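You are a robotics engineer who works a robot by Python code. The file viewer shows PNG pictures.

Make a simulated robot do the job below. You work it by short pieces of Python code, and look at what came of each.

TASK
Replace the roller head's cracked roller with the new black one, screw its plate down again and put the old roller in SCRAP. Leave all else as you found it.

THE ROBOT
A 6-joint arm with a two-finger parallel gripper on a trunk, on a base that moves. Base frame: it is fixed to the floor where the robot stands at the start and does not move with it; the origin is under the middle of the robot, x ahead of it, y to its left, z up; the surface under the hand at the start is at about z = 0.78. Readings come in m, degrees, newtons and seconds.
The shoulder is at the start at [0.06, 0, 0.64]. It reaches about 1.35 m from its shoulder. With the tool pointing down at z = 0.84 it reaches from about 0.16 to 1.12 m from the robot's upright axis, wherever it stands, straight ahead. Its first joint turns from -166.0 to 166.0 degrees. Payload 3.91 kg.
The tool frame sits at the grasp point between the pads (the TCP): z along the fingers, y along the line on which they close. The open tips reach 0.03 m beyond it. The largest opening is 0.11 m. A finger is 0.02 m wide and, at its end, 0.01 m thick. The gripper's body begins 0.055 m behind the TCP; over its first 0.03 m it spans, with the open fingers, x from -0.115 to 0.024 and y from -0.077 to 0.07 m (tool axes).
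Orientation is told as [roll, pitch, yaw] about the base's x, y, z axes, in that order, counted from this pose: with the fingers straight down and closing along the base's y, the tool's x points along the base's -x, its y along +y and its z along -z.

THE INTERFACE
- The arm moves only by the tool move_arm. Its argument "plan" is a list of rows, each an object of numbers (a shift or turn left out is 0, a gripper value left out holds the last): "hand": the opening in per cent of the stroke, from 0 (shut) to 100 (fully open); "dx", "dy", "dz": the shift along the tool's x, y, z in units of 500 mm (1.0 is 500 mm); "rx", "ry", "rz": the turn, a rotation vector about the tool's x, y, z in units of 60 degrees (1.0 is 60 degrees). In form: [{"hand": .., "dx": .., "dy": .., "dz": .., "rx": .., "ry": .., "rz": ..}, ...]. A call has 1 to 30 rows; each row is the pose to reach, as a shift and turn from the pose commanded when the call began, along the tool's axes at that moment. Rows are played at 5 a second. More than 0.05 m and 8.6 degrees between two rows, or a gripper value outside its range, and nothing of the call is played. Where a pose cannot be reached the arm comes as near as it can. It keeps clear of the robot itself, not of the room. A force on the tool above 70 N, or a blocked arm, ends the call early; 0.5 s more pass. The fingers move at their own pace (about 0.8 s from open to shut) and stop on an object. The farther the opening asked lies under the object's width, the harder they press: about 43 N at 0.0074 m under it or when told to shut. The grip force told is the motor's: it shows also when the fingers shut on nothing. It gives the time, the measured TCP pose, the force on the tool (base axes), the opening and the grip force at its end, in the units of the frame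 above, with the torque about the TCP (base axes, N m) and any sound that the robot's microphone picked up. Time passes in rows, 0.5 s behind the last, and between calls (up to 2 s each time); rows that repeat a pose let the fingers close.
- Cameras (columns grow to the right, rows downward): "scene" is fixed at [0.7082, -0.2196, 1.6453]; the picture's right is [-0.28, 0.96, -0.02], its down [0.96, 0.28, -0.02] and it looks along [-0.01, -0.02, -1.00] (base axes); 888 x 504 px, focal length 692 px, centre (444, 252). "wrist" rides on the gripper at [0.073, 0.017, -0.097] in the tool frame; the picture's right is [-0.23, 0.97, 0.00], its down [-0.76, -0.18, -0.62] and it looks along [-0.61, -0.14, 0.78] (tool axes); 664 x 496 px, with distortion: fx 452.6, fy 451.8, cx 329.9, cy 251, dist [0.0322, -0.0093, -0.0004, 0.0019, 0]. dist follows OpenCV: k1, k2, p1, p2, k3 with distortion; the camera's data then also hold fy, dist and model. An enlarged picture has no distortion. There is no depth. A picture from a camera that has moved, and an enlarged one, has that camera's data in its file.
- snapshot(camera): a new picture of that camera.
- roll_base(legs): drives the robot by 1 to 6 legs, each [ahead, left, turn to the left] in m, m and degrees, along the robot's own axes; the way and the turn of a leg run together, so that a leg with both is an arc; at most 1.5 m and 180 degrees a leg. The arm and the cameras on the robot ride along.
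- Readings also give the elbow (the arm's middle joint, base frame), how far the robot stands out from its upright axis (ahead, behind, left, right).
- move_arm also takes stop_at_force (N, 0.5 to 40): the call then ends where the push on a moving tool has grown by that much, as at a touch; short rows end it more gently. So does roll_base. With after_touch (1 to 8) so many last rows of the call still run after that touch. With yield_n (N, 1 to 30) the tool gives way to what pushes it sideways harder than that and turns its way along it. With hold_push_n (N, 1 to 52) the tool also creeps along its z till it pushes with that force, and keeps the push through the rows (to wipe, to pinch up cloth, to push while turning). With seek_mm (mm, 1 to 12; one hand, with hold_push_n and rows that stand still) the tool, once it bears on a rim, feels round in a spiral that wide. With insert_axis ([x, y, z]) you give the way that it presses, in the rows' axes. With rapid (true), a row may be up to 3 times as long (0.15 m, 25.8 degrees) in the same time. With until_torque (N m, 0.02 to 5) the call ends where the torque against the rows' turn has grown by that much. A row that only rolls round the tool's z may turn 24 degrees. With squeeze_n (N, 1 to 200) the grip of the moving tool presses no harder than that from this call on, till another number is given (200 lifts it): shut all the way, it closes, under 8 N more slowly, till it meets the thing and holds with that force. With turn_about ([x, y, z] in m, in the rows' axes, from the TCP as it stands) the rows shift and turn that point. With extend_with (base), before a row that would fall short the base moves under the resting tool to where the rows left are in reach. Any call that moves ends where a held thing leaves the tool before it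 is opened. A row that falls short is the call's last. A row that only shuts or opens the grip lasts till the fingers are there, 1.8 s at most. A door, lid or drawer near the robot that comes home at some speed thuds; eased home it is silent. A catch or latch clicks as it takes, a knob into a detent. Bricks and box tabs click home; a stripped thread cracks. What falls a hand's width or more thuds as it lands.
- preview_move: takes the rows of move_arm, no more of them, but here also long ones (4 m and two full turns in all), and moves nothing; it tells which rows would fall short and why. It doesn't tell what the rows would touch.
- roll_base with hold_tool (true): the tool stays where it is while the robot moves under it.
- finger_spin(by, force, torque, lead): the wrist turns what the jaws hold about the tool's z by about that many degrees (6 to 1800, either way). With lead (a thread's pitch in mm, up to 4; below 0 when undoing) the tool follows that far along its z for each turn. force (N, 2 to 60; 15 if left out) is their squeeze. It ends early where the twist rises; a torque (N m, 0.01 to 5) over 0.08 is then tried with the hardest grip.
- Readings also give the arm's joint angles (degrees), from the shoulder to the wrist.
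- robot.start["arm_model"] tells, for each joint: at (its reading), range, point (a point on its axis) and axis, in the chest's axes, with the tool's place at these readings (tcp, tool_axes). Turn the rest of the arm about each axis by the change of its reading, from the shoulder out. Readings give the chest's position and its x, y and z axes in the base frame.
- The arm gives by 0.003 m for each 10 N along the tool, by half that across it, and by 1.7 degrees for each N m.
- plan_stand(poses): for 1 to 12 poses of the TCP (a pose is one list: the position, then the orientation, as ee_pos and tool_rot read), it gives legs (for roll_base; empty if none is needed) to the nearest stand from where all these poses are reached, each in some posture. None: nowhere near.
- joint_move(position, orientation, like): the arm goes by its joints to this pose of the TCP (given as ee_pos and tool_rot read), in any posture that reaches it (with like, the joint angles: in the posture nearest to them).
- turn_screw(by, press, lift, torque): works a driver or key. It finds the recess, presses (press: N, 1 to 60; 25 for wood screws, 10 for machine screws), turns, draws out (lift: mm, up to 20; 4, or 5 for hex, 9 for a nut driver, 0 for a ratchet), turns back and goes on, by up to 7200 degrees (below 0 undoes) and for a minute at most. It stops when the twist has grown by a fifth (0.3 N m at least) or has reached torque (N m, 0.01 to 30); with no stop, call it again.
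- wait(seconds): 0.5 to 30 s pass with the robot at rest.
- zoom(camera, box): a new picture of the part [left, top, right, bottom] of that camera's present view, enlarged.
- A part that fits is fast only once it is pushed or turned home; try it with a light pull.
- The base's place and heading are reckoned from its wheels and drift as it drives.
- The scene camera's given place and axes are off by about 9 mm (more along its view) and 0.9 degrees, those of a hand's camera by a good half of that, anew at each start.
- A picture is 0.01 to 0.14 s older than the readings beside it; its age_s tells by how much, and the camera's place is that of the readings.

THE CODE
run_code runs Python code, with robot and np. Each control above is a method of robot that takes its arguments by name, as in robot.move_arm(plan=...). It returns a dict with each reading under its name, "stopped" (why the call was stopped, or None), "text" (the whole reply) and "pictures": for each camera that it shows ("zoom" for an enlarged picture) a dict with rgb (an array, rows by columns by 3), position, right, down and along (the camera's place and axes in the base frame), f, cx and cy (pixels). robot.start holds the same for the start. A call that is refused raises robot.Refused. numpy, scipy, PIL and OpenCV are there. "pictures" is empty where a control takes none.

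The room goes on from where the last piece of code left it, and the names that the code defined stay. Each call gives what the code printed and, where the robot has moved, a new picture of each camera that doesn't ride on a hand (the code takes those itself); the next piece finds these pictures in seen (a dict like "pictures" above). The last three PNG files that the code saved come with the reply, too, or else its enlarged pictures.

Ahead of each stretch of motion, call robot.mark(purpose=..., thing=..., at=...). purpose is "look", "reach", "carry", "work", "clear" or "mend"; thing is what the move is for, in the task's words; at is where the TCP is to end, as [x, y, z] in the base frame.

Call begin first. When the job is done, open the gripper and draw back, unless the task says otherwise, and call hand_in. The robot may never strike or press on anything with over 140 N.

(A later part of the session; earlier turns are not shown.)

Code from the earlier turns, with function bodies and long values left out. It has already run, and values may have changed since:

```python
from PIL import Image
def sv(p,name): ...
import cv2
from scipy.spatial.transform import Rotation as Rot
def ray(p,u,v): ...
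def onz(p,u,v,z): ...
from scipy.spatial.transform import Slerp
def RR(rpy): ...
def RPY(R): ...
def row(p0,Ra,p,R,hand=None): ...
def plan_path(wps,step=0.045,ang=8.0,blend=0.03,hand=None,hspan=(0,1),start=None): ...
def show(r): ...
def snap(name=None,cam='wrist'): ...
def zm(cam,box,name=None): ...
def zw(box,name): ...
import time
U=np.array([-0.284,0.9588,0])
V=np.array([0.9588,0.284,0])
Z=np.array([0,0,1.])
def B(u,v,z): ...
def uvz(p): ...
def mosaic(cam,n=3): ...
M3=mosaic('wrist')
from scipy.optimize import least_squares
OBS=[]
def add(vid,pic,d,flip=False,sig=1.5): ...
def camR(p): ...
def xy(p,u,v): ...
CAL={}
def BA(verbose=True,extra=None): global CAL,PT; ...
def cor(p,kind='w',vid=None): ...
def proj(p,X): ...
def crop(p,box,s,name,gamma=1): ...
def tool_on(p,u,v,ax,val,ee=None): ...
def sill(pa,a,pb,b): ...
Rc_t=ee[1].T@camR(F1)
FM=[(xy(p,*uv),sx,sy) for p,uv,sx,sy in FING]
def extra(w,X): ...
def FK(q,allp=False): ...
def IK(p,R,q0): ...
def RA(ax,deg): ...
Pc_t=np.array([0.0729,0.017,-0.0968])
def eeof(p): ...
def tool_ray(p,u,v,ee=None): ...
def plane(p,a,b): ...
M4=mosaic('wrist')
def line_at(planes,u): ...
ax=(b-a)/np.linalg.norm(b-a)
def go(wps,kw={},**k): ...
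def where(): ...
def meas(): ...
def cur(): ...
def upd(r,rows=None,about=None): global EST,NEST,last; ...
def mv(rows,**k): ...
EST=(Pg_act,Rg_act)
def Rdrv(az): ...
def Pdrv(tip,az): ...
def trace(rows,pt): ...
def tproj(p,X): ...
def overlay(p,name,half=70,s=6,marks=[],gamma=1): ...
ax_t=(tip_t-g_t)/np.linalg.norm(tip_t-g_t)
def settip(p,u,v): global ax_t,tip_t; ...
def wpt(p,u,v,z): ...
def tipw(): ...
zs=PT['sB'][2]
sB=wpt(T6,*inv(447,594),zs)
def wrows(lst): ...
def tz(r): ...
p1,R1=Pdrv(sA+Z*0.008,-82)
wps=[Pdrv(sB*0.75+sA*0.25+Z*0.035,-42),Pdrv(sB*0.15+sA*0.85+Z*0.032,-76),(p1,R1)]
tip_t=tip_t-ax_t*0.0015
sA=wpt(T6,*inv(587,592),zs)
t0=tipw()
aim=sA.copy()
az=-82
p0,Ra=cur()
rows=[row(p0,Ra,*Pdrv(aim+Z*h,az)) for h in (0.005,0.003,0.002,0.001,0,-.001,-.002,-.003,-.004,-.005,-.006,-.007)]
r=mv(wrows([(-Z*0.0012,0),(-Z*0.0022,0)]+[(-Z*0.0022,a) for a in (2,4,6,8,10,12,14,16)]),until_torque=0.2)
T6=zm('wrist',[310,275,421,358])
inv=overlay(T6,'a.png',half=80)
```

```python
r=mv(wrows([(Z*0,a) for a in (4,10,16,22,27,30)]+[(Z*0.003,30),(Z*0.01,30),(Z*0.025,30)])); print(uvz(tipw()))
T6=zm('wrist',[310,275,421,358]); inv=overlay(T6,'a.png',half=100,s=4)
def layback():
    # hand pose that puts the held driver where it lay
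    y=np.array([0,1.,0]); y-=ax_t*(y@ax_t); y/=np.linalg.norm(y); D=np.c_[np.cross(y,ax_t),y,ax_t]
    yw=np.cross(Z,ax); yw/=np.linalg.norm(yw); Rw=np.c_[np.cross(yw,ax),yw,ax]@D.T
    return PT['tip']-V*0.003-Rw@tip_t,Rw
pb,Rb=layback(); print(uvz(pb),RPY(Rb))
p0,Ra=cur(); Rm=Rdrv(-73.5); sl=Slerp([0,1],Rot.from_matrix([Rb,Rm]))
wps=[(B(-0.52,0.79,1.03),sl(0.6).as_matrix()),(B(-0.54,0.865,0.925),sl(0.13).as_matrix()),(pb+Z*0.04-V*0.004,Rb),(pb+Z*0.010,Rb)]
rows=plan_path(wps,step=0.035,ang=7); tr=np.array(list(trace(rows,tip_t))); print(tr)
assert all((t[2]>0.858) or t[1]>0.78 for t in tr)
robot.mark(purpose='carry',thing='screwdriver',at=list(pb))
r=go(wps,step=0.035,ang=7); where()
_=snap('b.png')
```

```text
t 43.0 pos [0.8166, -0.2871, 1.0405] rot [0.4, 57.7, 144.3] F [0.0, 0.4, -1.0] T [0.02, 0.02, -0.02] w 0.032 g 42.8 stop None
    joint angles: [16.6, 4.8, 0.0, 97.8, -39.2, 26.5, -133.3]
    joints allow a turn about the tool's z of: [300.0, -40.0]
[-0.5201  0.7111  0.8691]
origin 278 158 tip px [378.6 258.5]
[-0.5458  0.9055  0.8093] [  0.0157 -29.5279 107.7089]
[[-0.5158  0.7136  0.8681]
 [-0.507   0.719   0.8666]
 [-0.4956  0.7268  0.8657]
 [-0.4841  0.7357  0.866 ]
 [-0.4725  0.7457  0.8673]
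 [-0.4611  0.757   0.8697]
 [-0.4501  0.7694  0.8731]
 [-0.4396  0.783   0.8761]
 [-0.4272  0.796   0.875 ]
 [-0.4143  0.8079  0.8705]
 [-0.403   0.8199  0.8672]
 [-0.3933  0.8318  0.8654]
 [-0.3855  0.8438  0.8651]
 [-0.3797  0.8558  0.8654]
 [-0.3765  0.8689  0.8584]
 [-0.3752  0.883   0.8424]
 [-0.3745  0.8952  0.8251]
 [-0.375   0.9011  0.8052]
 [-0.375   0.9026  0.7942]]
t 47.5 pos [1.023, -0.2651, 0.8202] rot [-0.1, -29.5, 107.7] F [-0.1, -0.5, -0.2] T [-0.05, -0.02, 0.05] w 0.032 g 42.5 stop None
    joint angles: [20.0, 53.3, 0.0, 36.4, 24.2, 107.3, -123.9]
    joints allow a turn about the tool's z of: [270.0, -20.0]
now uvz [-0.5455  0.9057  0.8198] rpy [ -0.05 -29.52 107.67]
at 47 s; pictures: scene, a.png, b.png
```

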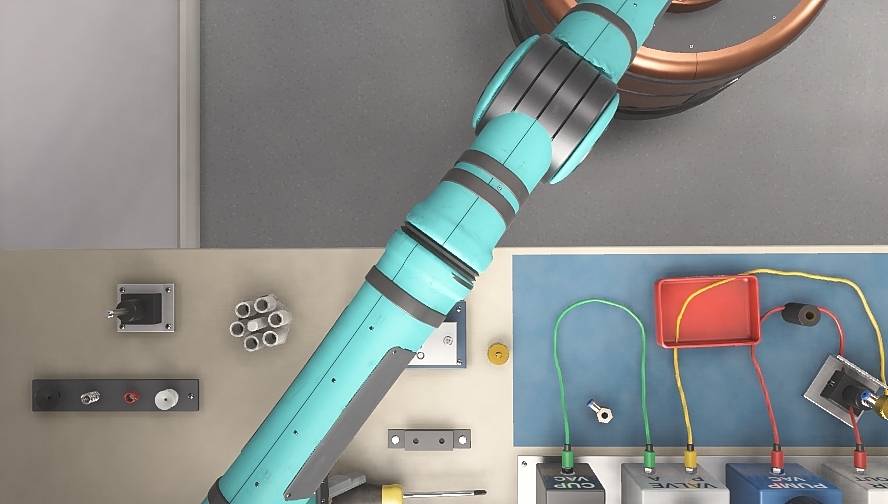

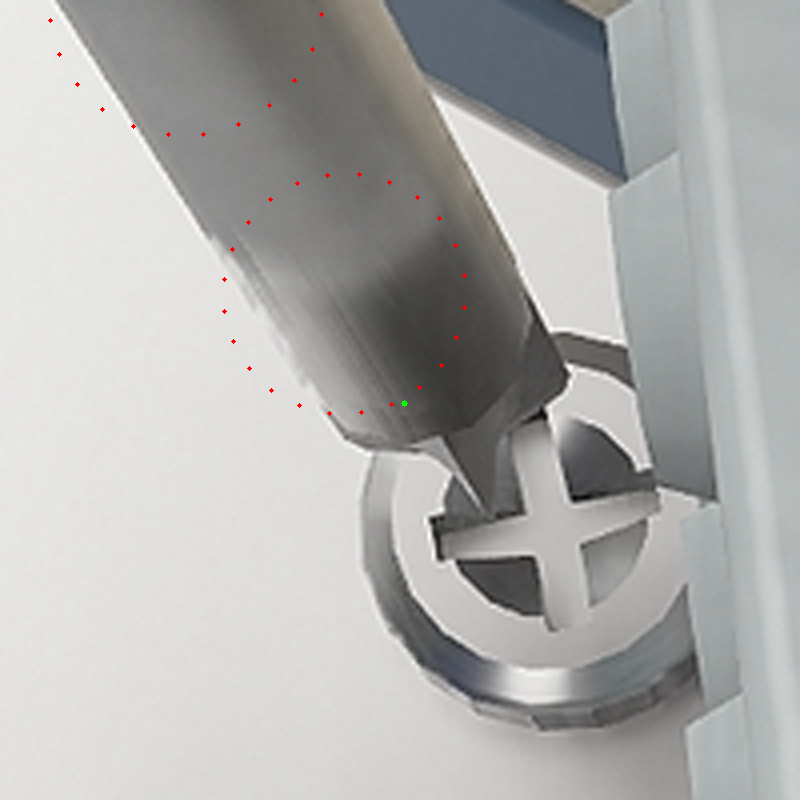

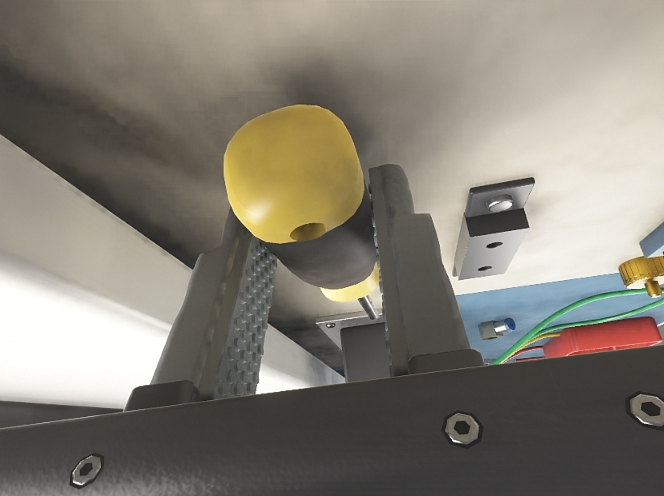

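```python
def vrows(ds,hand=None):
    p0,Ra=cur(); return [row(p0,Ra,p0+(np.array(d) if np.ndim(d) else Z*d),Ra,hand) for d in ds]
r=mv(vrows([-0.003,-0.006,-0.008,-0.010,-0.012,-0.014]),stop_at_force=2.5); Plaid,Rlaid=where()
assert r['stopped']
robot.mark(purpose='clear',thing='screwdriver',at=list(Plaid+Z*0.04))
r=mv([dict(hand=45)])
_=snap('b.png')
zp=PT['c1'][2]; print('plate top',zp)
Rn=RR([0,0,16.5])
tgt=np.r_[PT['sA'][:2],zp+0.03+0.015]
robot.mark(purpose='reach',thing='plate screw',at=list(tgt-Z*0.014))
sl=Slerp([0,1],Rot.from_matrix([Rlaid,Rn]))
r=go([(Plaid+Z*0.045,Rlaid),(B(-0.535,0.84,0.915),sl(0.3).as_matrix()),(tgt+Z*0.03+V*0.02,sl(0.93).as_matrix()),(tgt,Rn)],hand=22,hspan=(0.3,0.8),step=0.035,blend=0.015); where()
M7=mosaic('wrist'); sv(M7,'a.png')
```

```text
t 49.1 pos [1.022, -0.2671, 0.8105] rot [-0.1, -29.5, 107.7] F [-1.5, -0.5, -0.3] T [0.0, 0.02, -0.02] w 0.032 g 43.0 stop stopped in row 6: the force on the tool changed by as much as was asked; the commanded pose now lies on the row's line, as far along as the tool got
    joint angles: [20.1, 53.4, 0.0, 37.0, 24.1, 106.7, -124.3]
    joints allow a turn about the tool's z of: [270.0, -20.0]
    stopped in row 6: the force on the tool changed by as much as was asked; the commanded pose now lies on the row's line, as far along as the tool got
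now uvz [-0.546   0.9052  0.8112] rpy [ -0.05 -29.58 107.63]
t 49.6 pos [1.0237, -0.265, 0.8122] rot [0.0, -29.5, 107.6] F [-0.6, 0.4, -0.3] T [-0.02, 0.01, 0.0] w 0.0493 g 0.1 stop None
    mean force: [-0.02, -0.01, -0.27]
    joint angles: [20.0, 53.3, 0.0, 37.1, 24.1, 106.7, -124.2]
    joints allow a turn about the tool's z of: [270.0, -20.0]
plate top 0.8438842737872931
t 53.4 pos [0.8304, -0.2973, 0.8887] rot [0.3, -0.1, 16.5] F [0.1, 0.4, 0.2] T [0.03, 0.01, 0.0] w 0.0247 g 0.0 stop None
    joint angles: [21.3, 23.0, 0.0, 79.0, 0.4, 77.8, -37.8]
    joints allow a turn about the tool's z of: [210.0, -130.0]
now uvz [-0.5203  0.7115  0.8891] rpy [ 0.21 -0.08 16.5 ]
at 53 s; pictures: scene, b.png, a.png
```

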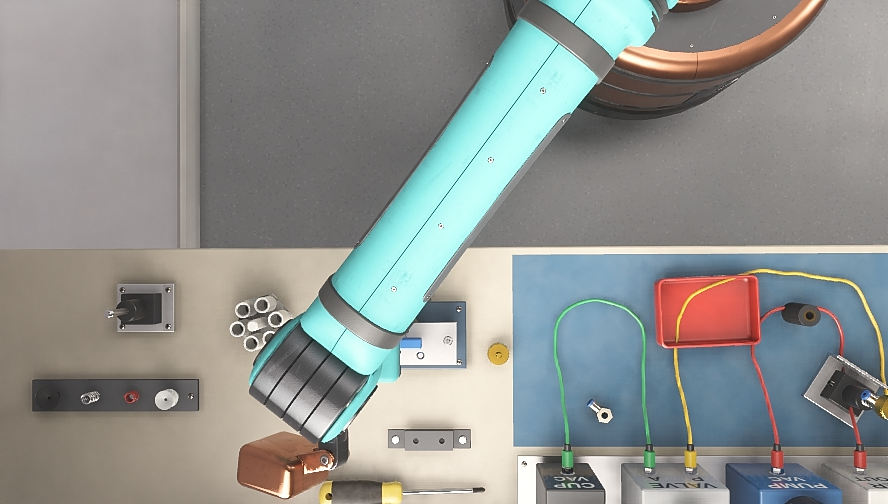

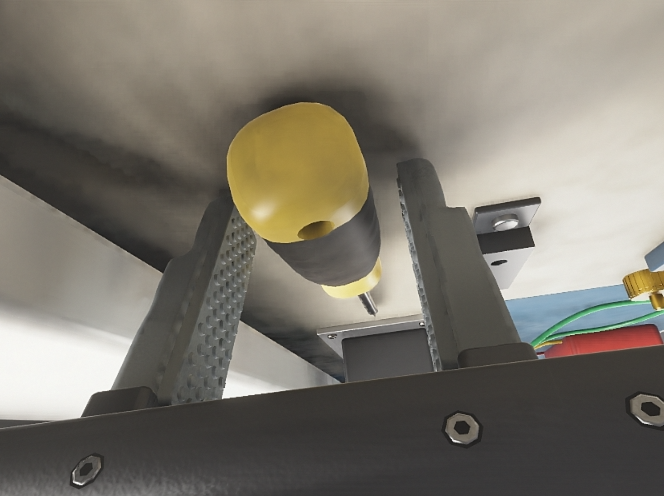

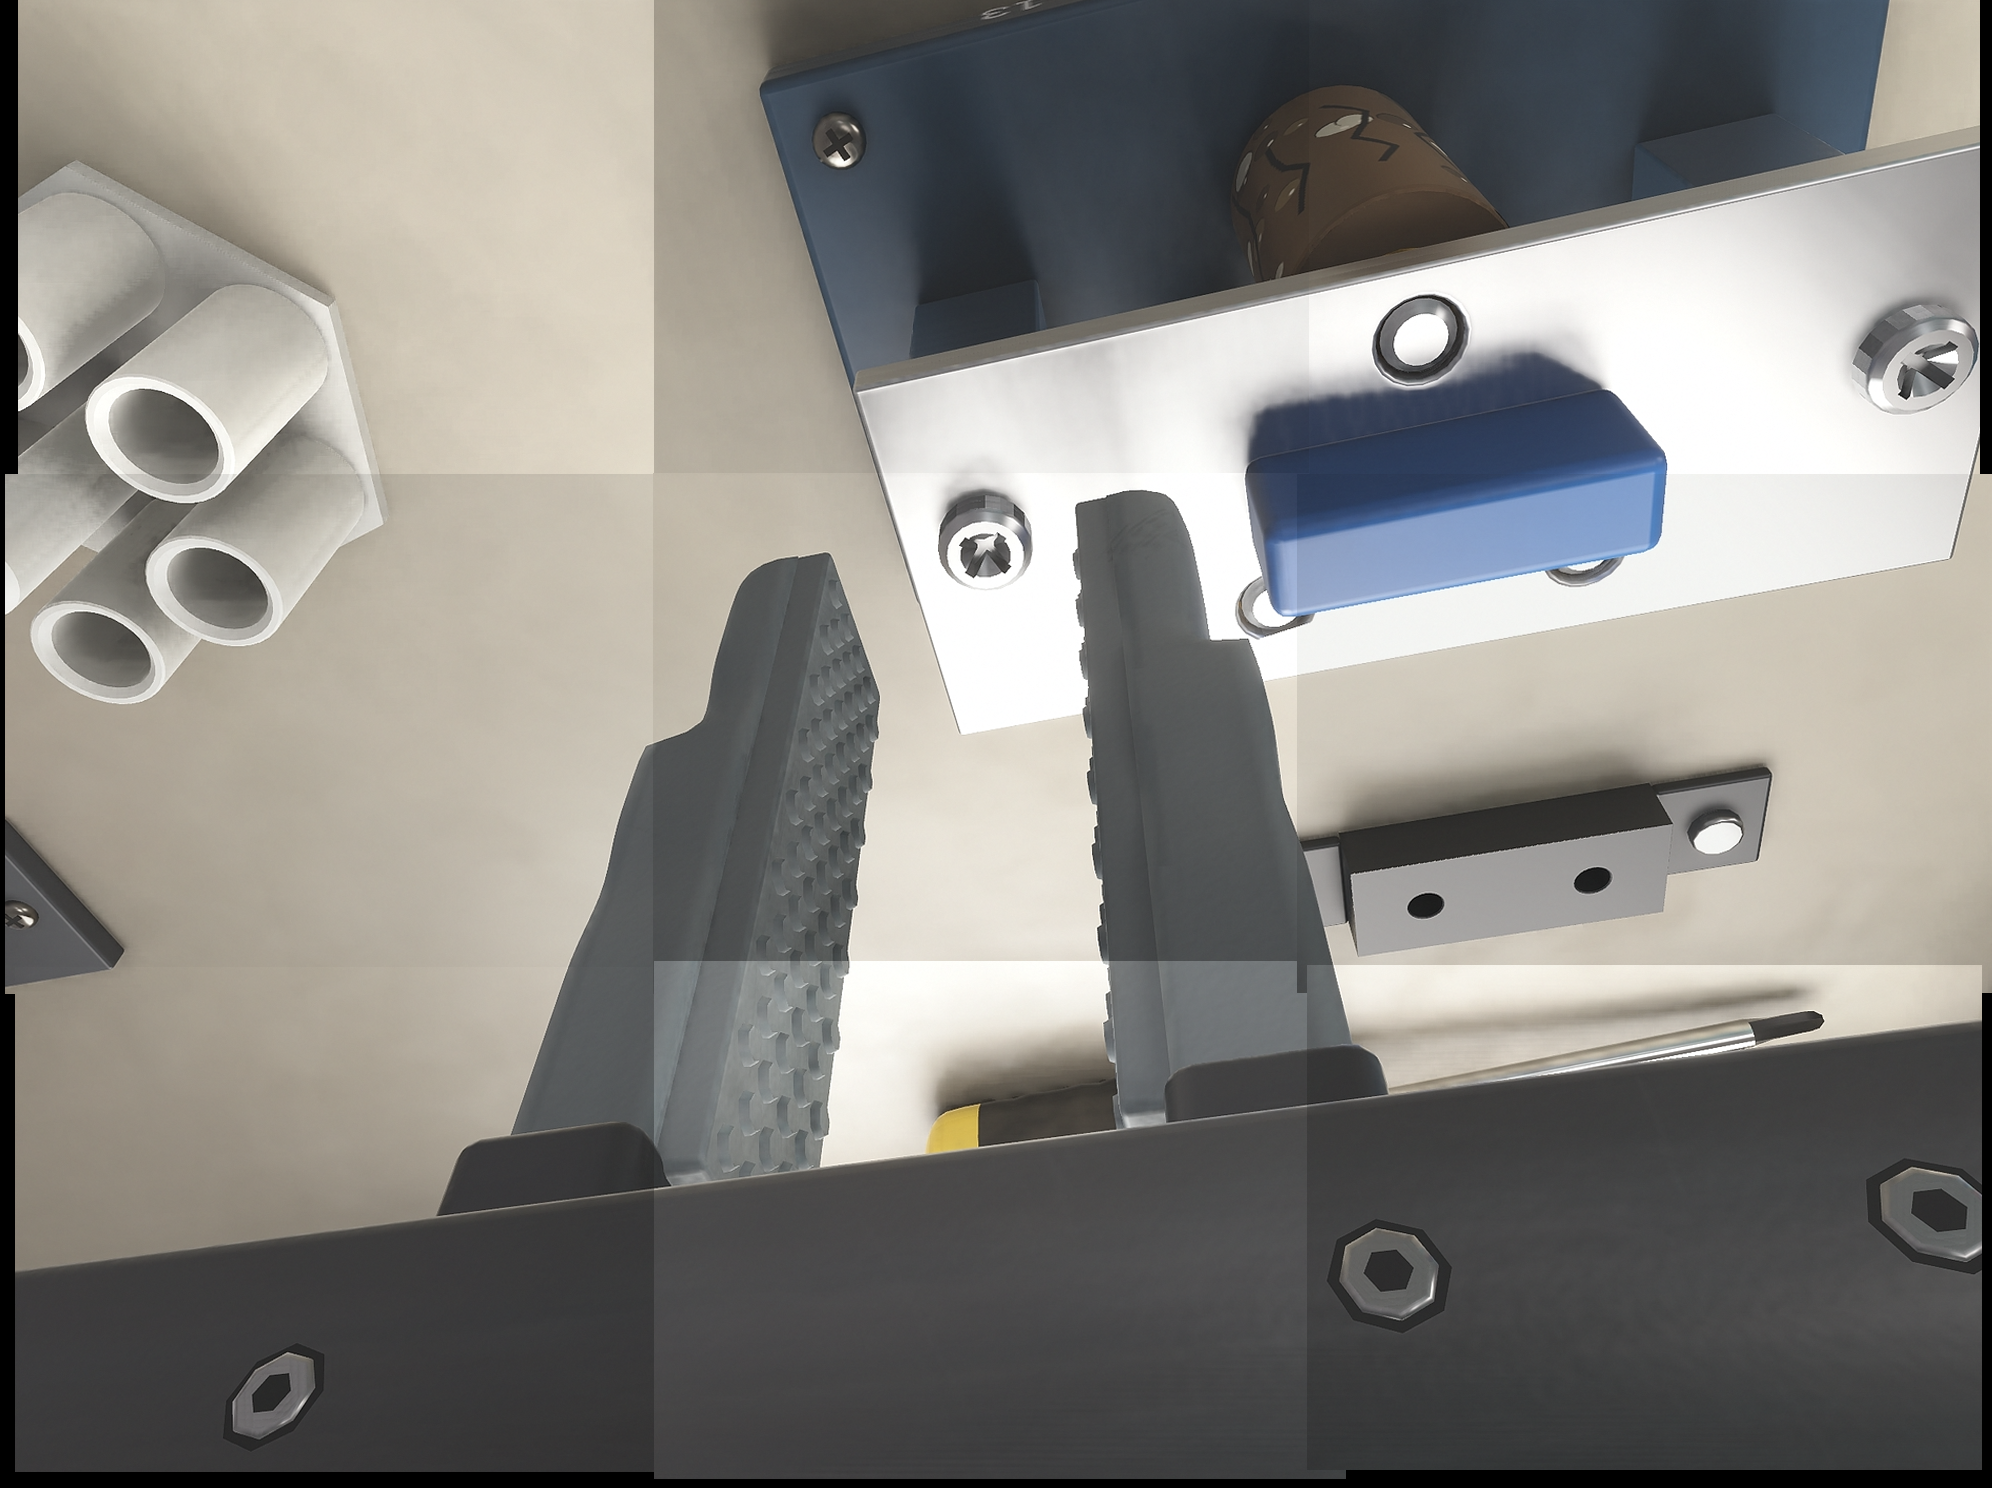

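```python
import inspect
add(7,M7,dict(sA=(985,553),sB=(1924,366),pF=(1421,340),c1=(857,391),c4=(961,734),c3=(1951,558),b1=(838,144),hA=(1425.5,905),hB=(1592.5,880),k1=(1350,874),k2=(1672,824),k3=(1664,911),k4=(1358,956),t2=(1717,836)))
def BA(verbose=True,extra=None):
    global CAL,PT
    names=sorted({o[2] for o in OBS}); names=[n for n in names if len({o[0] for o in OBS if o[2]==n})>1]
    vids=sorted({o[0] for o in OBS if o[0]!='S'})
    obs=[(o[0],np.array(o[1]['position']),camR(o[1]),names.index(o[2]),xy(o[1],o[3],o[4]),o[5]*0.5) for o in OBS if o[2] in names]
    X0=[]
    for n in names:
        o=[o for o in OBS if o[2]==n][0]; X0.append(onz(o[1],o[3],o[4],0.8))
    nv=len(vids)
    def res(x):
        w=x[:6]; s=x[6:12]; pv=x[12:12+6*nv].reshape(-1,6); X=x[12+6*nv:].reshape(-1,3); out=[]
        D={v:(w+pv[i]) for i,v in enumerate(vids)}; D['S']=s
        DR={k:Rot.from_rotvec(d[3:]).as_matrix() for k,d in D.items()}
        for vid,p,R,i,m,sg in obs:
            c=DR[vid].T@(R.T@(X[i]-p)-D[vid][:3]); out+=list((c[:2]/c[2]-m)/sg)
        out+=list(w/([.003]*3+[.006]*3))+list(s/([.006,.006,.01]+[.01]*3))+list((pv/([.0008]*3+[.0016]*3)).ravel())
        if extra: out+=list(extra(w,dict(zip(names,X))))
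        return np.array(out)
    sol=least_squares(res,np.r_[np.zeros(12+6*nv),np.ravel(X0)],loss='soft_l1',f_scale=2,x_scale=0.001)
    x=sol.x; cov=np.linalg.inv(sol.jac.T@sol.jac); sd=np.sqrt(np.diag(cov))
    CAL=dict(w=x[:6],S=x[6:12],pv=dict(zip(vids,x[12:12+6*nv].reshape(-1,6)))); PT=dict(zip(names,x[12+6*nv:].reshape(-1,3)))
    r=res(x)
    print('w',x[:6],sd[:6]);print('S',x[6:12],sd[6:12]); print('rms',np.sqrt(np.mean(r[:2*len(obs)]**2)))
    for k,o in enumerate(obs):
        if np.abs(r[2*k:2*k+2]).max()>3: print('  out',o[0],names[o[3]],r[2*k:2*k+2])
    if verbose:
        for i,n in enumerate(names): print(n,uvz(PT[n]))
BA(extra=extra)
def handpose(c):
    """true TCP pose from a corrected camera"""
    Rt=Rc_t@Rot.from_rotvec(CAL['w'][3:]).as_matrix(); ot=Pc_t+Rc_t@CAL['w'][:3]
    R=camR(c)@Rt.T; return c['position']-R@ot,R
p,R=handpose(cor(M7,vid=7)); print(uvz(p),RPY(R),'screw in tool',R.T@(PT['sA']-p),'plate',R.T@(PT['c1']-p))
for uv in [(831,552),(1076,502)]: print(tool_on(M7,*uv,2,0.03))
print(tool_on(M7,881,697,2,0.03))
c7=cor(M7,vid=7)
def onv(c,u,v,vv):
    o,d=ray(c,u,v); return o+d*(vv-o@V)/(d@V)
print('plate lower edge',uvz(onv(c7,856,372,PT['c1']@V)))
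print('roller top',uvz(onv(c7,1410,191,0.6985-0.013)),uvz(onv(c7,1335,86,0.6985-0.013)))
A7=zm('wrist',[275,140,386,223],'a.png')
```

```text
w [ 0.0032 -0.0051  0.0001  0.0029 -0.0038 -0.0115] [0.0003 0.0004 0.0007 0.0015 0.0015 0.0011]
S [ 0.0048  0.0028 -0.003  -0.0021 -0.0044  0.0025] [0.0016 0.0017 0.0014 0.0021 0.0019 0.0015]
rms 0.6494916797316658
b1 [-0.5329  0.6786  0.7899]
b2 [-0.4066  0.6782  0.7898]
b3 [-0.4063  0.7442  0.7899]
bj [-0.2285  0.8081  0.7935]
c1 [-0.5292  0.6908  0.844 ]
c2 [-0.4098  0.6905  0.844 ]
c3 [-0.4098  0.7388  0.8439]
c4 [-0.5292  0.7393  0.8437]
dk [-0.3911  0.9054  0.7861]
hA [-0.4603  0.8411  0.7907]
hB [-0.4284  0.841   0.7908]
hh [-0.5654  0.9047  0.8104]
k1 [-0.4742  0.8291  0.7908]
k2 [-0.4144  0.829   0.7907]
k3 [-0.4143  0.8526  0.7912]
k4 [-0.4743  0.8529  0.791 ]
m1 [-0.3398  0.611   0.7798]
m2 [-0.3398  0.8501  0.7798]
m3 [0.1575 0.6103 0.7798]
m4 [0.1586 0.8482 0.7798]
nr [0.0071 0.6844 0.8213]
pA [-0.4875  0.7282  0.8434]
pB [-0.4515  0.7282  0.8435]
pF [-0.4695  0.6986  0.8435]
ps [-0.327   0.8696  0.7849]
ps2 [-0.3264  0.9391  0.7845]
sA [-0.5197  0.7116  0.8472]
sB [-0.4194  0.7112  0.8471]
t1 [-0.4863  0.8412  0.7842]
t2 [-0.4024  0.8412  0.7839]
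tip [-0.3755  0.9057  0.7845]
[-0.5209  0.7108  0.8891] [ 0.3642 -0.1556 16.5342] screw in tool [-0.0007  0.001   0.0419] plate [ 0.0201 -0.0086  0.045 ]
[ 0.0096 -0.013   0.03  ]
[0.0098 0.0131 0.03  ]
[-0.0097 -0.013   0.03  ]
plate lower edge [-0.5297  0.6908  0.8387]
roller top [-0.4684  0.6855  0.836 ] [-0.4677  0.6855  0.7914]
at 53 s; pictures: a.png
```

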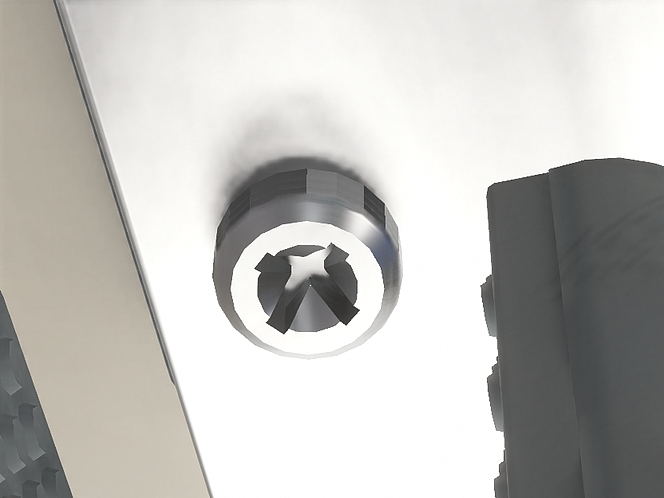

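```python
FM2=[(xy(M7,831,552),1,-1,0.0247/2),(xy(M7,881,697),-1,-1,0.0247/2),(xy(M7,1076,502),1,1,0.0247/2)]+[(m,sx,sy,0.1101/2) for m,sx,sy in FM]+[(xy(M4,713,576),1,-1,0.0511/2),(xy(M4,770,717),-1,-1,0.0511/2),(xy(M4,1205,477),1,1,0.0511/2)]
def extra(w,X):
    o=Pc_t+Rc_t@w[:3]; R=Rc_t@Rot.from_rotvec(w[3:]).as_matrix()
    A=[];b=[]
    for m,sx,sy,h in FM2:
        d=R@np.r_[m,1]; d=d/np.linalg.norm(d); Pm=np.eye(3)-np.outer(d,d); A.append(Pm@np.diag([sx,sy,1])/0.0002); b.append(Pm@(o-[0,sy*h,0])/0.0002)
    A.append(np.diag([1/.0004,1/.001,1/.0005])); b.append(np.array([.01/.0004,.0005/.001,.03/.0005]))
    A=np.vstack(A);b=np.concatenate(b); s=np.linalg.lstsq(A,b,rcond=None)[0]; extra.s=s; extra.r=A@s-b
    out=list(A@s-b)
    lev=[('c1','c2'),('c2','c3'),('c3','c4'),('b1','b2'),('b2','b3'),('m1','m2'),('m2','m3'),('m3','m4'),('sA','sB'),('hA','hB'),('pA','pB'),('pB','pF')]
    return out+[(X[a][2]-X[b][2])/0.0002 for a,b in lev]
BA(False,extra); print(extra.s,extra.r.round(1))
p,R=handpose(cor(M7,vid=7)); st=R.T@(PT['sA']-p); print(uvz(p),RPY(R),'screw in tool',st,'plate',R.T@(PT['c1']-p))
p0,Ra=cur(); sA_l=p0+Ra@st; zp=(p0+Ra@(R.T@(PT['c1']-p)))[2]
tg=lambda h: np.r_[sA_l[:2],zp+0.03+h]
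r=mv([row(p0,Ra,tg(h),Rn,18) for h in (0.010,0.006,0.003,0.002,0.001,0.0003,-0.0004,-0.0011,-0.0018,-0.0025,-0.0032)],stop_at_force=2); where()
A7=zm('wrist',[275,150,386,233],'a.png'); print(tproj(A7,[0,0,0.0265]))
```

```text
w [ 0.0032 -0.005  -0.0009  0.0027 -0.0038 -0.0112] [0.0002 0.0004 0.0006 0.0015 0.0015 0.0012]
S [ 0.0049  0.002  -0.0043 -0.0024 -0.0047  0.0029] [0.0016 0.0017 0.0013 0.0021 0.0019 0.0015]
rms 0.6481017700435192
[0.0098 0.0008 0.03  ] [ 0.5 -0.1  0.2 -0.4  0.  -0.2 -0.4 -0.1 -0.2  0.4  0.   0.2 -0.4  0.2
 -0.2 -0.9  0.2 -0.5  1.   0.3  0.6  0.9 -0.3  0.4 -0.4  0.4 -0.1 -0.3
 -0.3 -0.2 -0.5  0.3  0.1]
[-0.5212  0.7108  0.8889] [ 0.3487 -0.1469 16.5264] screw in tool [-0.0002  0.0011  0.0412] plate [ 0.0206 -0.0084  0.0443]
t 55.7 pos [0.8292, -0.2962, 0.8746] rot [-0.1, 0.1, 16.5] F [-0.2, -0.2, -0.3] T [0.01, 0.01, -0.01] w 0.0194 g 0.0 stop stopped in row 9: the force on the tool changed by as much as was asked; the commanded pose now lies on the row's line, as far along as the tool got
    joint angles: [21.0, 23.1, 0.0, 80.4, 0.0, 76.2, -37.5]
    joints allow a turn about the tool's z of: [210.0, -130.0]
    stopped in row 9: the force on the tool changed by as much as was asked; the commanded pose now lies on the row's line, as far along as the tool got
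now uvz [-0.5187  0.7109  0.8753] rpy [-0.09 -0.02 16.5 ]
[281.823  364.7944]
at 56 s; pictures: scene, a.png
```

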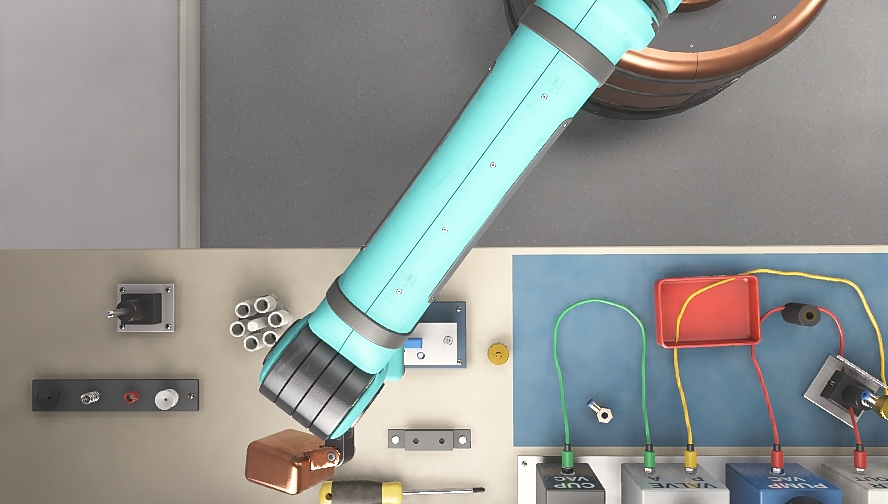

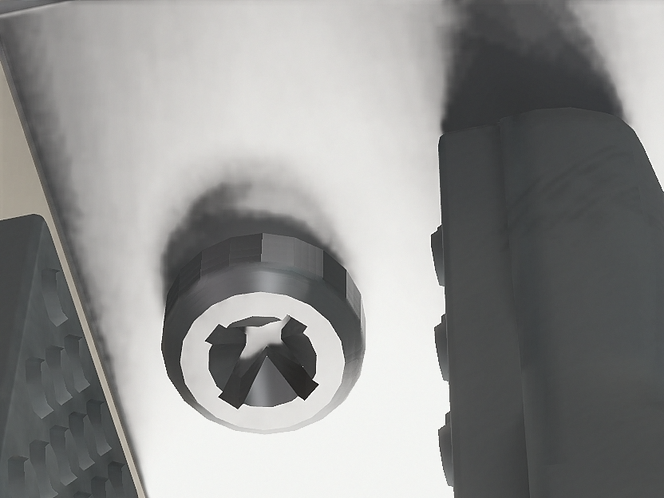

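```python
REF={}
def setref(pic,c,names):
    for n in names: REF[n]=(cv2.cvtColor(pic['rgb'],cv2.COLOR_RGB2GRAY),{k:v for k,v in c.items() if k!='rgb'})
setref(M3,cor(M3,vid=3),['b2','t1','c2'])
setref(M7,cor(M7,vid=7),['pF','c1','c4','b1','hA','hB','t2','k3','k4','c3'])
def locate(names,half=0.006,verbose=True):
    w=snap(); c0=cor(w); got=[]
    for n in names:
        X=PT[n]; q=proj(c0,X)
        if not(8<q[0]<656 and 8<q[1]<420): continue
        x0=np.clip(q[0]-83,0,664-166); y0=np.clip(q[1]-62,0,496-124)
        z=zm('wrist',[x0,y0,x0+166,y0+124]); cz=cor(z); g=cv2.cvtColor(z['rgb'],cv2.COLOR_RGB2GRAY)
        sq=[X+a*U*half+b*V*half for a,b in((-1,-1),(1,-1),(1,1),(-1,1))]
        q=proj(cz,X); dst=np.array([proj(cz,s) for s in sq]); h=int(np.abs(dst-q).max()*0.75)
        H=cv2.getPerspectiveTransform(np.float32([proj(REF[n][1],s) for s in sq]),np.float32(dst-q+h))
        t=cv2.warpPerspective(REF[n][0],H,(2*h+1,2*h+1),flags=cv2.INTER_CUBIC)
        m=45; a0,b0=max(0,int(q[0])-h-m),max(0,int(q[1])-h-m); sub=g[b0:int(q[1])+h+m,a0:int(q[0])+h+m]
        if min(sub.shape)<=2*h+4: continue
        s=cv2.matchTemplate(sub,t,cv2.TM_CCOEFF_NORMED); _,mx,_,(i,j)=cv2.minMaxLoc(s)
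        if mx>0.7: got.append((n,X,xy(z,a0+i+h,b0+j+h),mx))
    R=camR(c0); o=c0['position']
    def res(x):
        R2=R@Rot.from_rotvec(x[3:]).as_matrix(); out=[]
        for n,X,m,_ in got:
            c=R2.T@(X-o-x[:3]); out+=list((c[:2]/c[2]-m)/0.0006)
        return np.r_[out,x[:3]/0.0015,x[3:]/0.002]
    s=least_squares(res,np.zeros(6),loss='soft_l1',f_scale=1.5,x_scale=0.001); x=s.x
    c=dict(c0); c['position']=o+x[:3]; c['right'],c['down'],c['along']=(R@Rot.from_rotvec(x[3:]).as_matrix()).T
    p,Rh=handpose(c)
    if verbose:
        print([(g[0],round(g[3],2),s.fun[2*i:2*i+2].round(1).tolist()) for i,g in enumerate(got)])
        print('located',uvz(p),RPY(Rh).round(2),'sd',np.sqrt(np.diag(np.linalg.inv(s.jac.T@s.jac)))[:3],' est was',uvz(EST[0]))
    return p,Rh
EST=locate(['pF','c1','c4','b1','hA','hB','t2']); NEST=10
print('screw in tool',EST[1].T@(PT['sA']-EST[0]),'gap',EST[0][2]-0.03-PT['c1'][2]); print(uvz(wpt(A7,262,361,PT['sA'][2])),uvz(PT['sA']))
```

```text
[('pF', 0.89, [0.1, -0.6]), ('c1', 0.86, [-17.4, 3.1]), ('c4', 0.98, [0.3, -0.3]), ('b1', 0.94, [3.9, -0.5]), ('hA', 0.99, [0.6, -0.5]), ('hB', 0.99, [-0.3, 0.1]), ('t2', 0.96, [-0.3, 0.0])]
located [-0.5193  0.7112  0.8755] [ 0.02  0.01 16.6 ] sd [0.0002 0.0002 0.0002]  est was [-0.5187  0.7109  0.8753]
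screw in tool [ 0.0001 -0.0006  0.0278] gap 0.0009512203584486345
[-0.5205  0.7115  0.8477] [-0.5199  0.7111  0.8477]
at 56 s; pictures: 203_zoom.png, 204_zoom.png, 205_zoom.png
```

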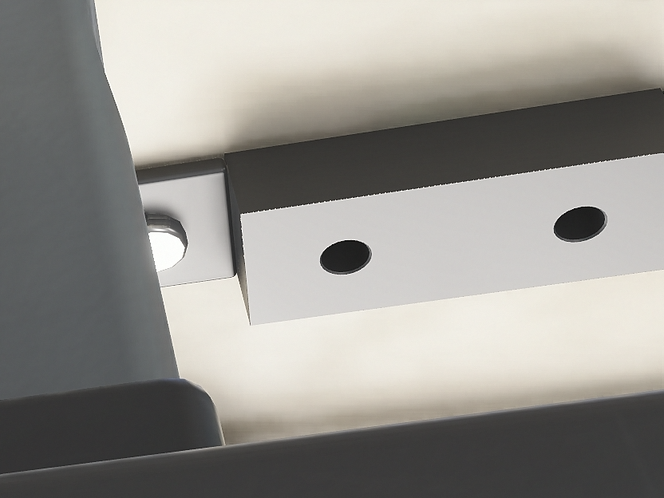

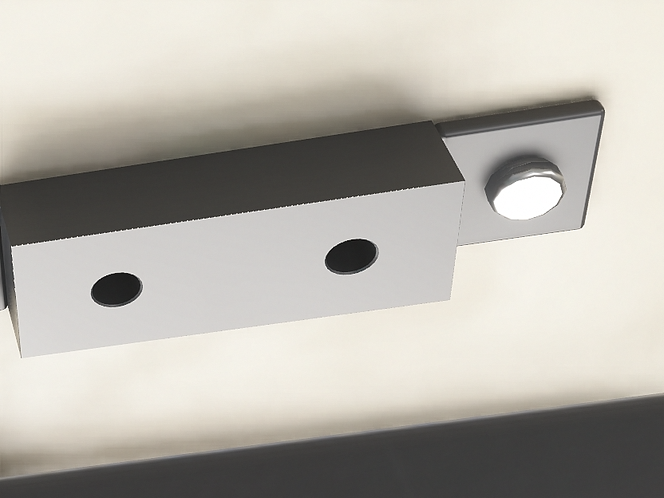

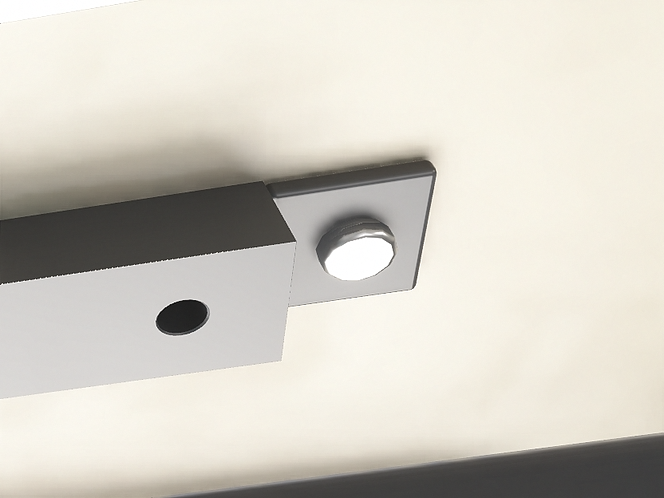

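```python
r=mv(vrows([-U*0.0009-Z*0.0007]))
robot.mark(purpose='work',thing='plate screw',at=list(EST[0]+Z*0.005))
r=robot.finger_spin(by=-360,force=20,lead=-0.8); show(r); upd(r); where()
_=snap('b.png'); A7=zm('wrist',[275,150,386,233],'a.png')
```

```text
t 56.0 pos [0.8296, -0.2963, 0.8744] rot [-0.1, 0.1, 16.5] F [-1.4, 0.5, 1.0] T [0.03, 0.04, 0.0] w 0.0195 g 0.5 stop None
    joint angles: [21.0, 23.1, 0.0, 80.3, 0.0, 76.2, -37.5]
    joints allow a turn about the tool's z of: [210.0, -130.0]
t 79.6 pos [0.8292, -0.2963, 0.8749] rot [-0.4, 0.1, 16.3] F [0.2, 0.0, -0.8] T [-0.03, -0.04, 0.02] w 0.0178 g 0.0 stop None
    mean force: [0.33, -0.48, -0.19]
    joint angles: [21.0, 23.0, 0.0, 80.4, -0.3, 76.1, -37.2]
    fingers rolled: -360.0
    strokes: 4
now uvz [-0.5196  0.7108  0.8755] rpy [-0.38  0.03 16.31]
at 80 s; pictures: scene, b.png, a.png
```

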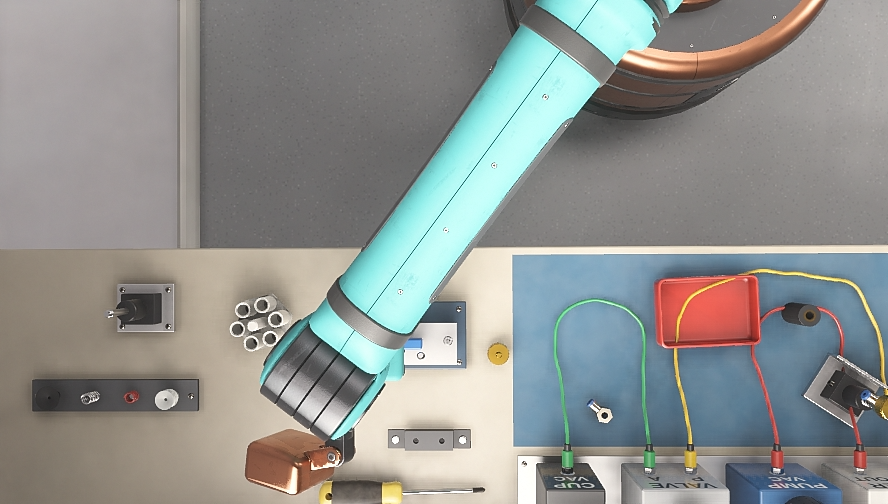

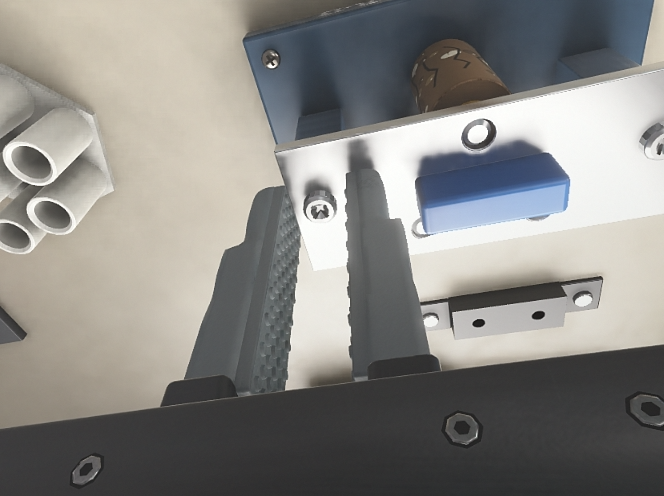

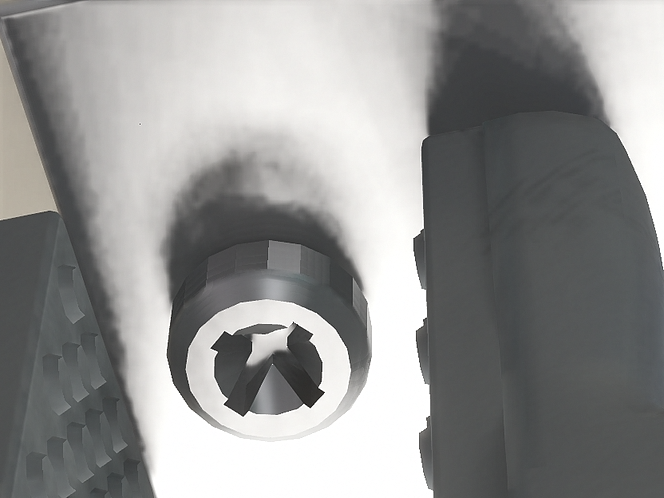

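```python
EST=locate(['pF','c4','hA','hB','t2','k4']); NEST=10
def height_on_axis(p,u,v,X):
    o,d=tool_ray(p,u,v); a,R=cur(); o=a+R@o; d=R@d; t=((X-o)[:2]@d[:2])/(d[:2]@d[:2]); return uvz(o+d*t)
print(height_on_axis(A7,268,368,B(-0.5205,0.7115,0)))
sv(A7,'a.png')
```

```text
[('pF', 0.88, [-0.1, 0.7]), ('c4', 0.96, [-0.1, -0.8]), ('hA', 0.99, [0.9, -0.5]), ('hB', 0.99, [1.0, -0.6]), ('t2', 0.96, [0.1, -0.7]), ('k4', 0.79, [-29.0, 12.2])]
located [-0.5194  0.7108  0.8757] [-0.3  -0.02 16.39] sd [0.0002 0.0002 0.0003]  est was [-0.5196  0.7108  0.8755]
[-0.5205  0.7115  0.8483]
at 80 s; pictures: a.png
```

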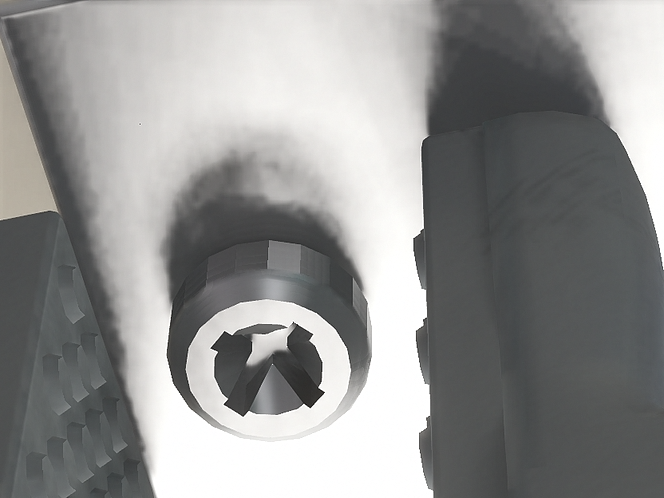

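```python
def yaw(): return RPY(cur()[1])[2]
def spinrows(a0,a1,dz=0,hand=None):
    """turn about tool z from a0 to a1 (deg, + = clockwise from above)"""
    D=abs(a1-a0); n=1
    while True:
        v=np.minimum(1,np.minimum((np.arange(n)+1)/2,(n-np.arange(n))/2.))
        if v.sum()*23.5>=D: break
        n+=1
    return [dict(rz=float((a0+(a1-a0)*s)/60),dz=dz/0.5,**({} if hand is None else dict(hand=hand))) for s in np.cumsum(v)/v.sum()]
def brief(r): print('t',r['clock'],uvz(r['ee_pos']),r['tool_rot'],'F',r.get('mean force',r['wrist_force']),'T',r['wrist_torque'],'w',r['gripper_width'],'g',r['grasp_force'],'j7',r['joint angles'][6],r['stopped'],[l for l in r['text'].split('\n') if 'sound' in l or 'heard' in l])
def mq(rows,**k):
    r=robot.move_arm(plan=rows,**k); brief(r); upd(r,rows); return r
t=time.time()
r=mq(vrows([-U*0.0008+V*0.0004-Z*0.0005])+[dict(vrows([-U*0.0008+V*0.0004-Z*0.0005])[0],hand=0)],squeeze_n=20)
rows=[dict(dz=-0.0014/0.5)]+spinrows(0,-115,-0.0014); rows+=[rows[-1]]
r=mq(rows); print(time.time()-t)
A7=zm('wrist',[275,150,386,233],'a.png')
```

```text
t 80.5 [-0.5197  0.7106  0.8754] [-0.4, 0.2, 16.4] F [-2.6, 0.0, 1.6] T [0.13, 0.08, -0.01] w 0.0097 g 21.5 j7 -37.2 None []
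t 82.6 [-0.5186  0.7094  0.8756] [0.2, -0.1, 131.2] F [-6.4, 5.7, -0.1] T [0.18, 0.15, 0.01] w 0.0097 g 21.6 j7 -152.4 None []
6.1162145137786865
at 83 s; pictures: scene, a.png
```

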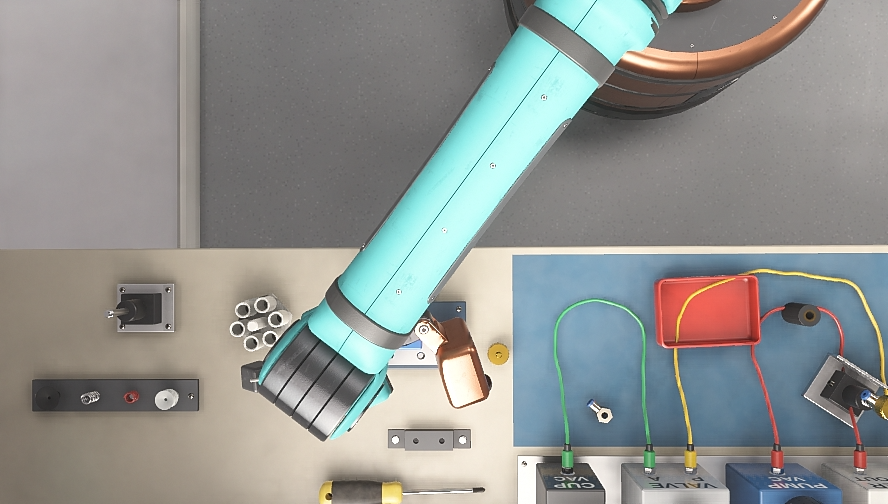

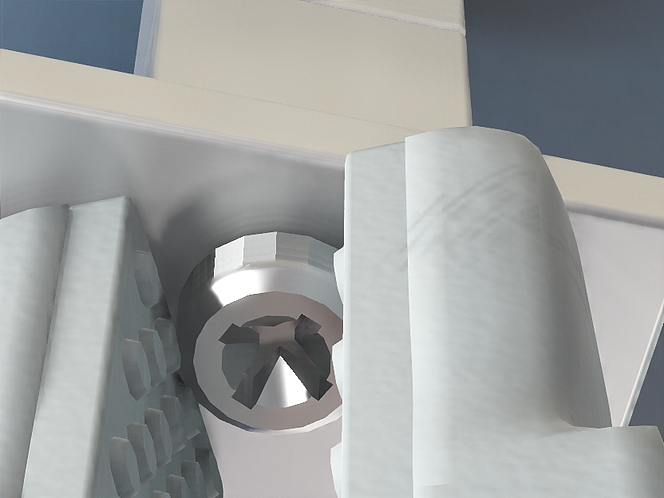

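```python
def regrip(back,corr=np.zeros(3),op=17):
    w=vrows([corr])[0]; base={k:w[k] for k in('dx','dy','dz')}
    rows=[dict(hand=op),dict(base)]+[dict(x,**base) for x in spinrows(0,back)]
    rows+=[dict(rows[-1],hand=0)]
    return mq(rows)
def stroke(a,lift):
    rows=[dict(dz=-lift/0.5)]+spinrows(0,a,-lift); rows+=[rows[-1]]
    return mq(rows)
r=regrip(300,np.array([-0.0008,0.0007,0]))
A7=zm('wrist',[275,150,386,233],'a.png')
assert 0.008<r['gripper_width']<0.0115
r=stroke(-300,0.002)
A7=zm('wrist',[275,150,386,233],'b.png')
```

```text
t 88.0 [-0.5198  0.7108  0.8761] [0.8, -0.3, -168.5] F [1.3, -1.5, 0.9] T [-0.01, -0.01, 0.02] w 0.0097 g 17.4 j7 148.0 None []
t 91.8 [-0.5194  0.71    0.8767] [0.4, 0.6, 131.8] F [-1.7, -5.1, -0.1] T [-0.15, 0.02, -0.01] w 0.0098 g 25.4 j7 -152.5 None []
at 92 s; pictures: scene, a.png, b.png
```

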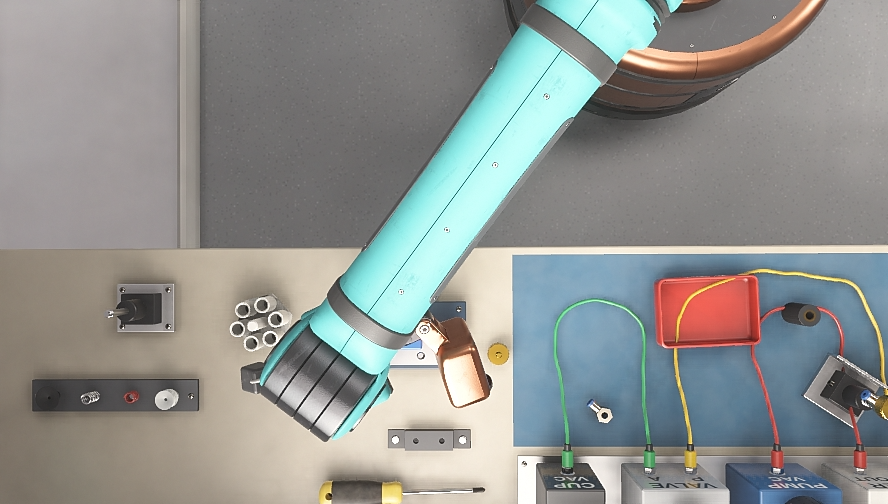

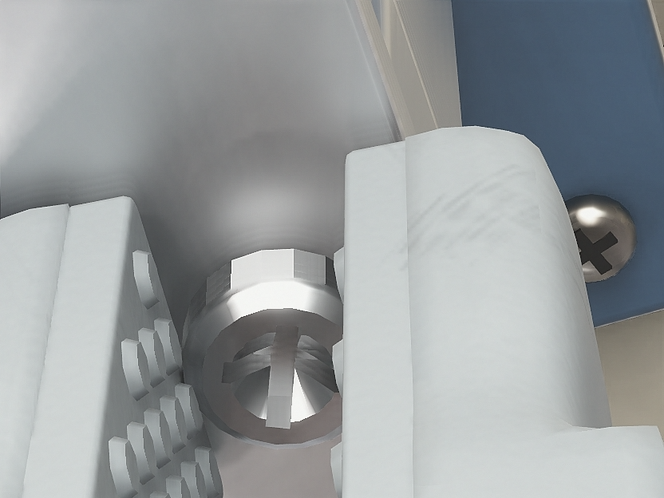

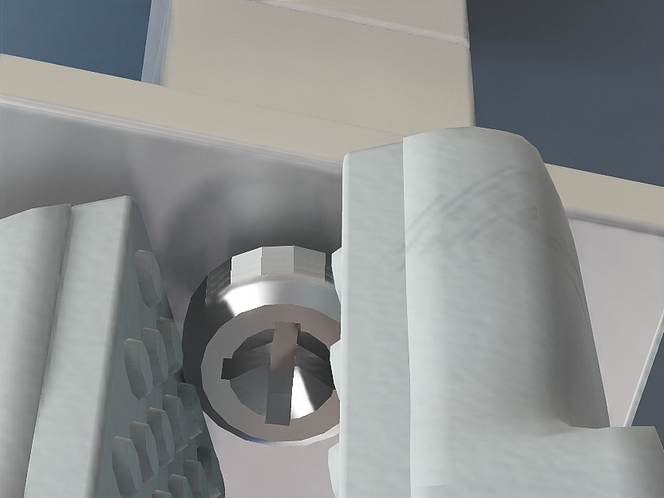

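```python
EST=locate(['pF','c4','c3','c2','hA','hB','t2','t1']); NEST=10
print(height_on_axis(A7,281,378,B(-0.5205,0.7115,0)), tool_on(A7,281,378,0,0))
_=snap('a.png')
```

```text
[('c4', 0.81, [-1.8, 0.6]), ('c3', 0.74, [41.0, 9.3]), ('hA', 0.93, [1.1, -4.0]), ('hB', 0.89, [-0.5, -6.0]), ('t1', 0.79, [-0.3, 0.5])]
located [-0.5217  0.7111  0.8865] [  2.3    0.32 131.82] sd [0.0011 0.0007 0.0018]  est was [-0.5189  0.7104  0.878 ]
[-0.5208  0.7099  0.859 ] [ 0.     -0.      0.0252]
at 92 s; pictures: a.png
```

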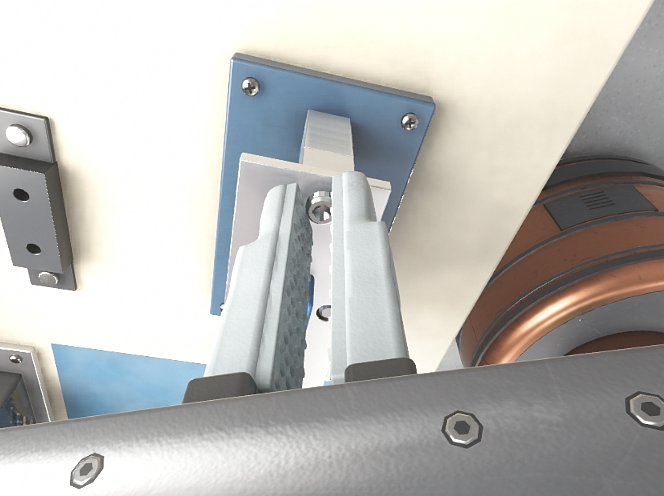

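```python
EST=meas(); NEST=1
def sheet(names,name='a.png',h=55,s=3):
    global SH
    w=snap(); c0=cor(w); tiles=[]; SH=dict(c0=c0,t=[],h=h,s=s)
    for n in names:
        q=proj(c0,PT[n])
        if not(8<q[0]<656 and 8<q[1]<420): continue
        x0=np.clip(q[0]-83,0,664-166); y0=np.clip(q[1]-62,0,496-124)
        z=zm('wrist',[x0,y0,x0+166,y0+124]); q=proj(cor(z),PT[n]).round().astype(int)
        a=np.pad(z['rgb'],((200,200),(200,200),(0,0)))[q[1]+200-h:q[1]+200+h,q[0]+200-h:q[0]+200+h]
        a=cv2.resize(a,None,fx=s,fy=s,interpolation=cv2.INTER_CUBIC); cv2.putText(a,n,(4,20),0,0.7,(255,0,0),2)
        tiles.append(a); SH['t'].append((n,z,q))
    while len(tiles)%4: tiles.append(tiles[0]*0)
    Image.fromarray(np.vstack([np.hstack(tiles[i:i+4]) for i in range(0,len(tiles),4)])).save(name)
def pnp(got,c0,sig=0.0005):
    R=camR(c0); o=c0['position']
    def res(x):
        R2=R@Rot.from_rotvec(x[3:]).as_matrix(); out=[]
        for n,m in got:
            c=R2.T@(PT[n]-o-x[:3]); out+=list((c[:2]/c[2]-m)/sig)
        return np.r_[out,x[:3]/0.0012,x[3:]/0.002]
    s=least_squares(res,np.zeros(6),x_scale=0.001); x=s.x
    c=dict(c0); c['position']=o+x[:3]; c['right'],c['down'],c['along']=(R@Rot.from_rotvec(x[3:]).as_matrix()).T
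    p,Rh=handpose(c)
    print([(g[0],s.fun[2*i:2*i+2].round(1).tolist()) for i,g in enumerate(got)])
    print('located',uvz(p),RPY(Rh).round(2),' est was',uvz(EST[0]),RPY(EST[1]).round(2))
    return p,Rh
def pick(d):
    got=[]; h,s=SH['h'],SH['s']
    for i,(n,z,q) in enumerate(SH['t']):
        if n in d:
            u,v=d[n]; u-=(i%4)*2*h*s; v-=(i//4)*2*h*s
            got.append((n,xy(z,(u+.5)/s-.5+q[0]-h,(v+.5)/s-.5+q[1]-h)))
    return pnp(got,SH['c0'])
sheet(['c1','c4','b1','pF','hA','hB','m2','t1'])
```

```text
at 92 s; pictures: a.png
```

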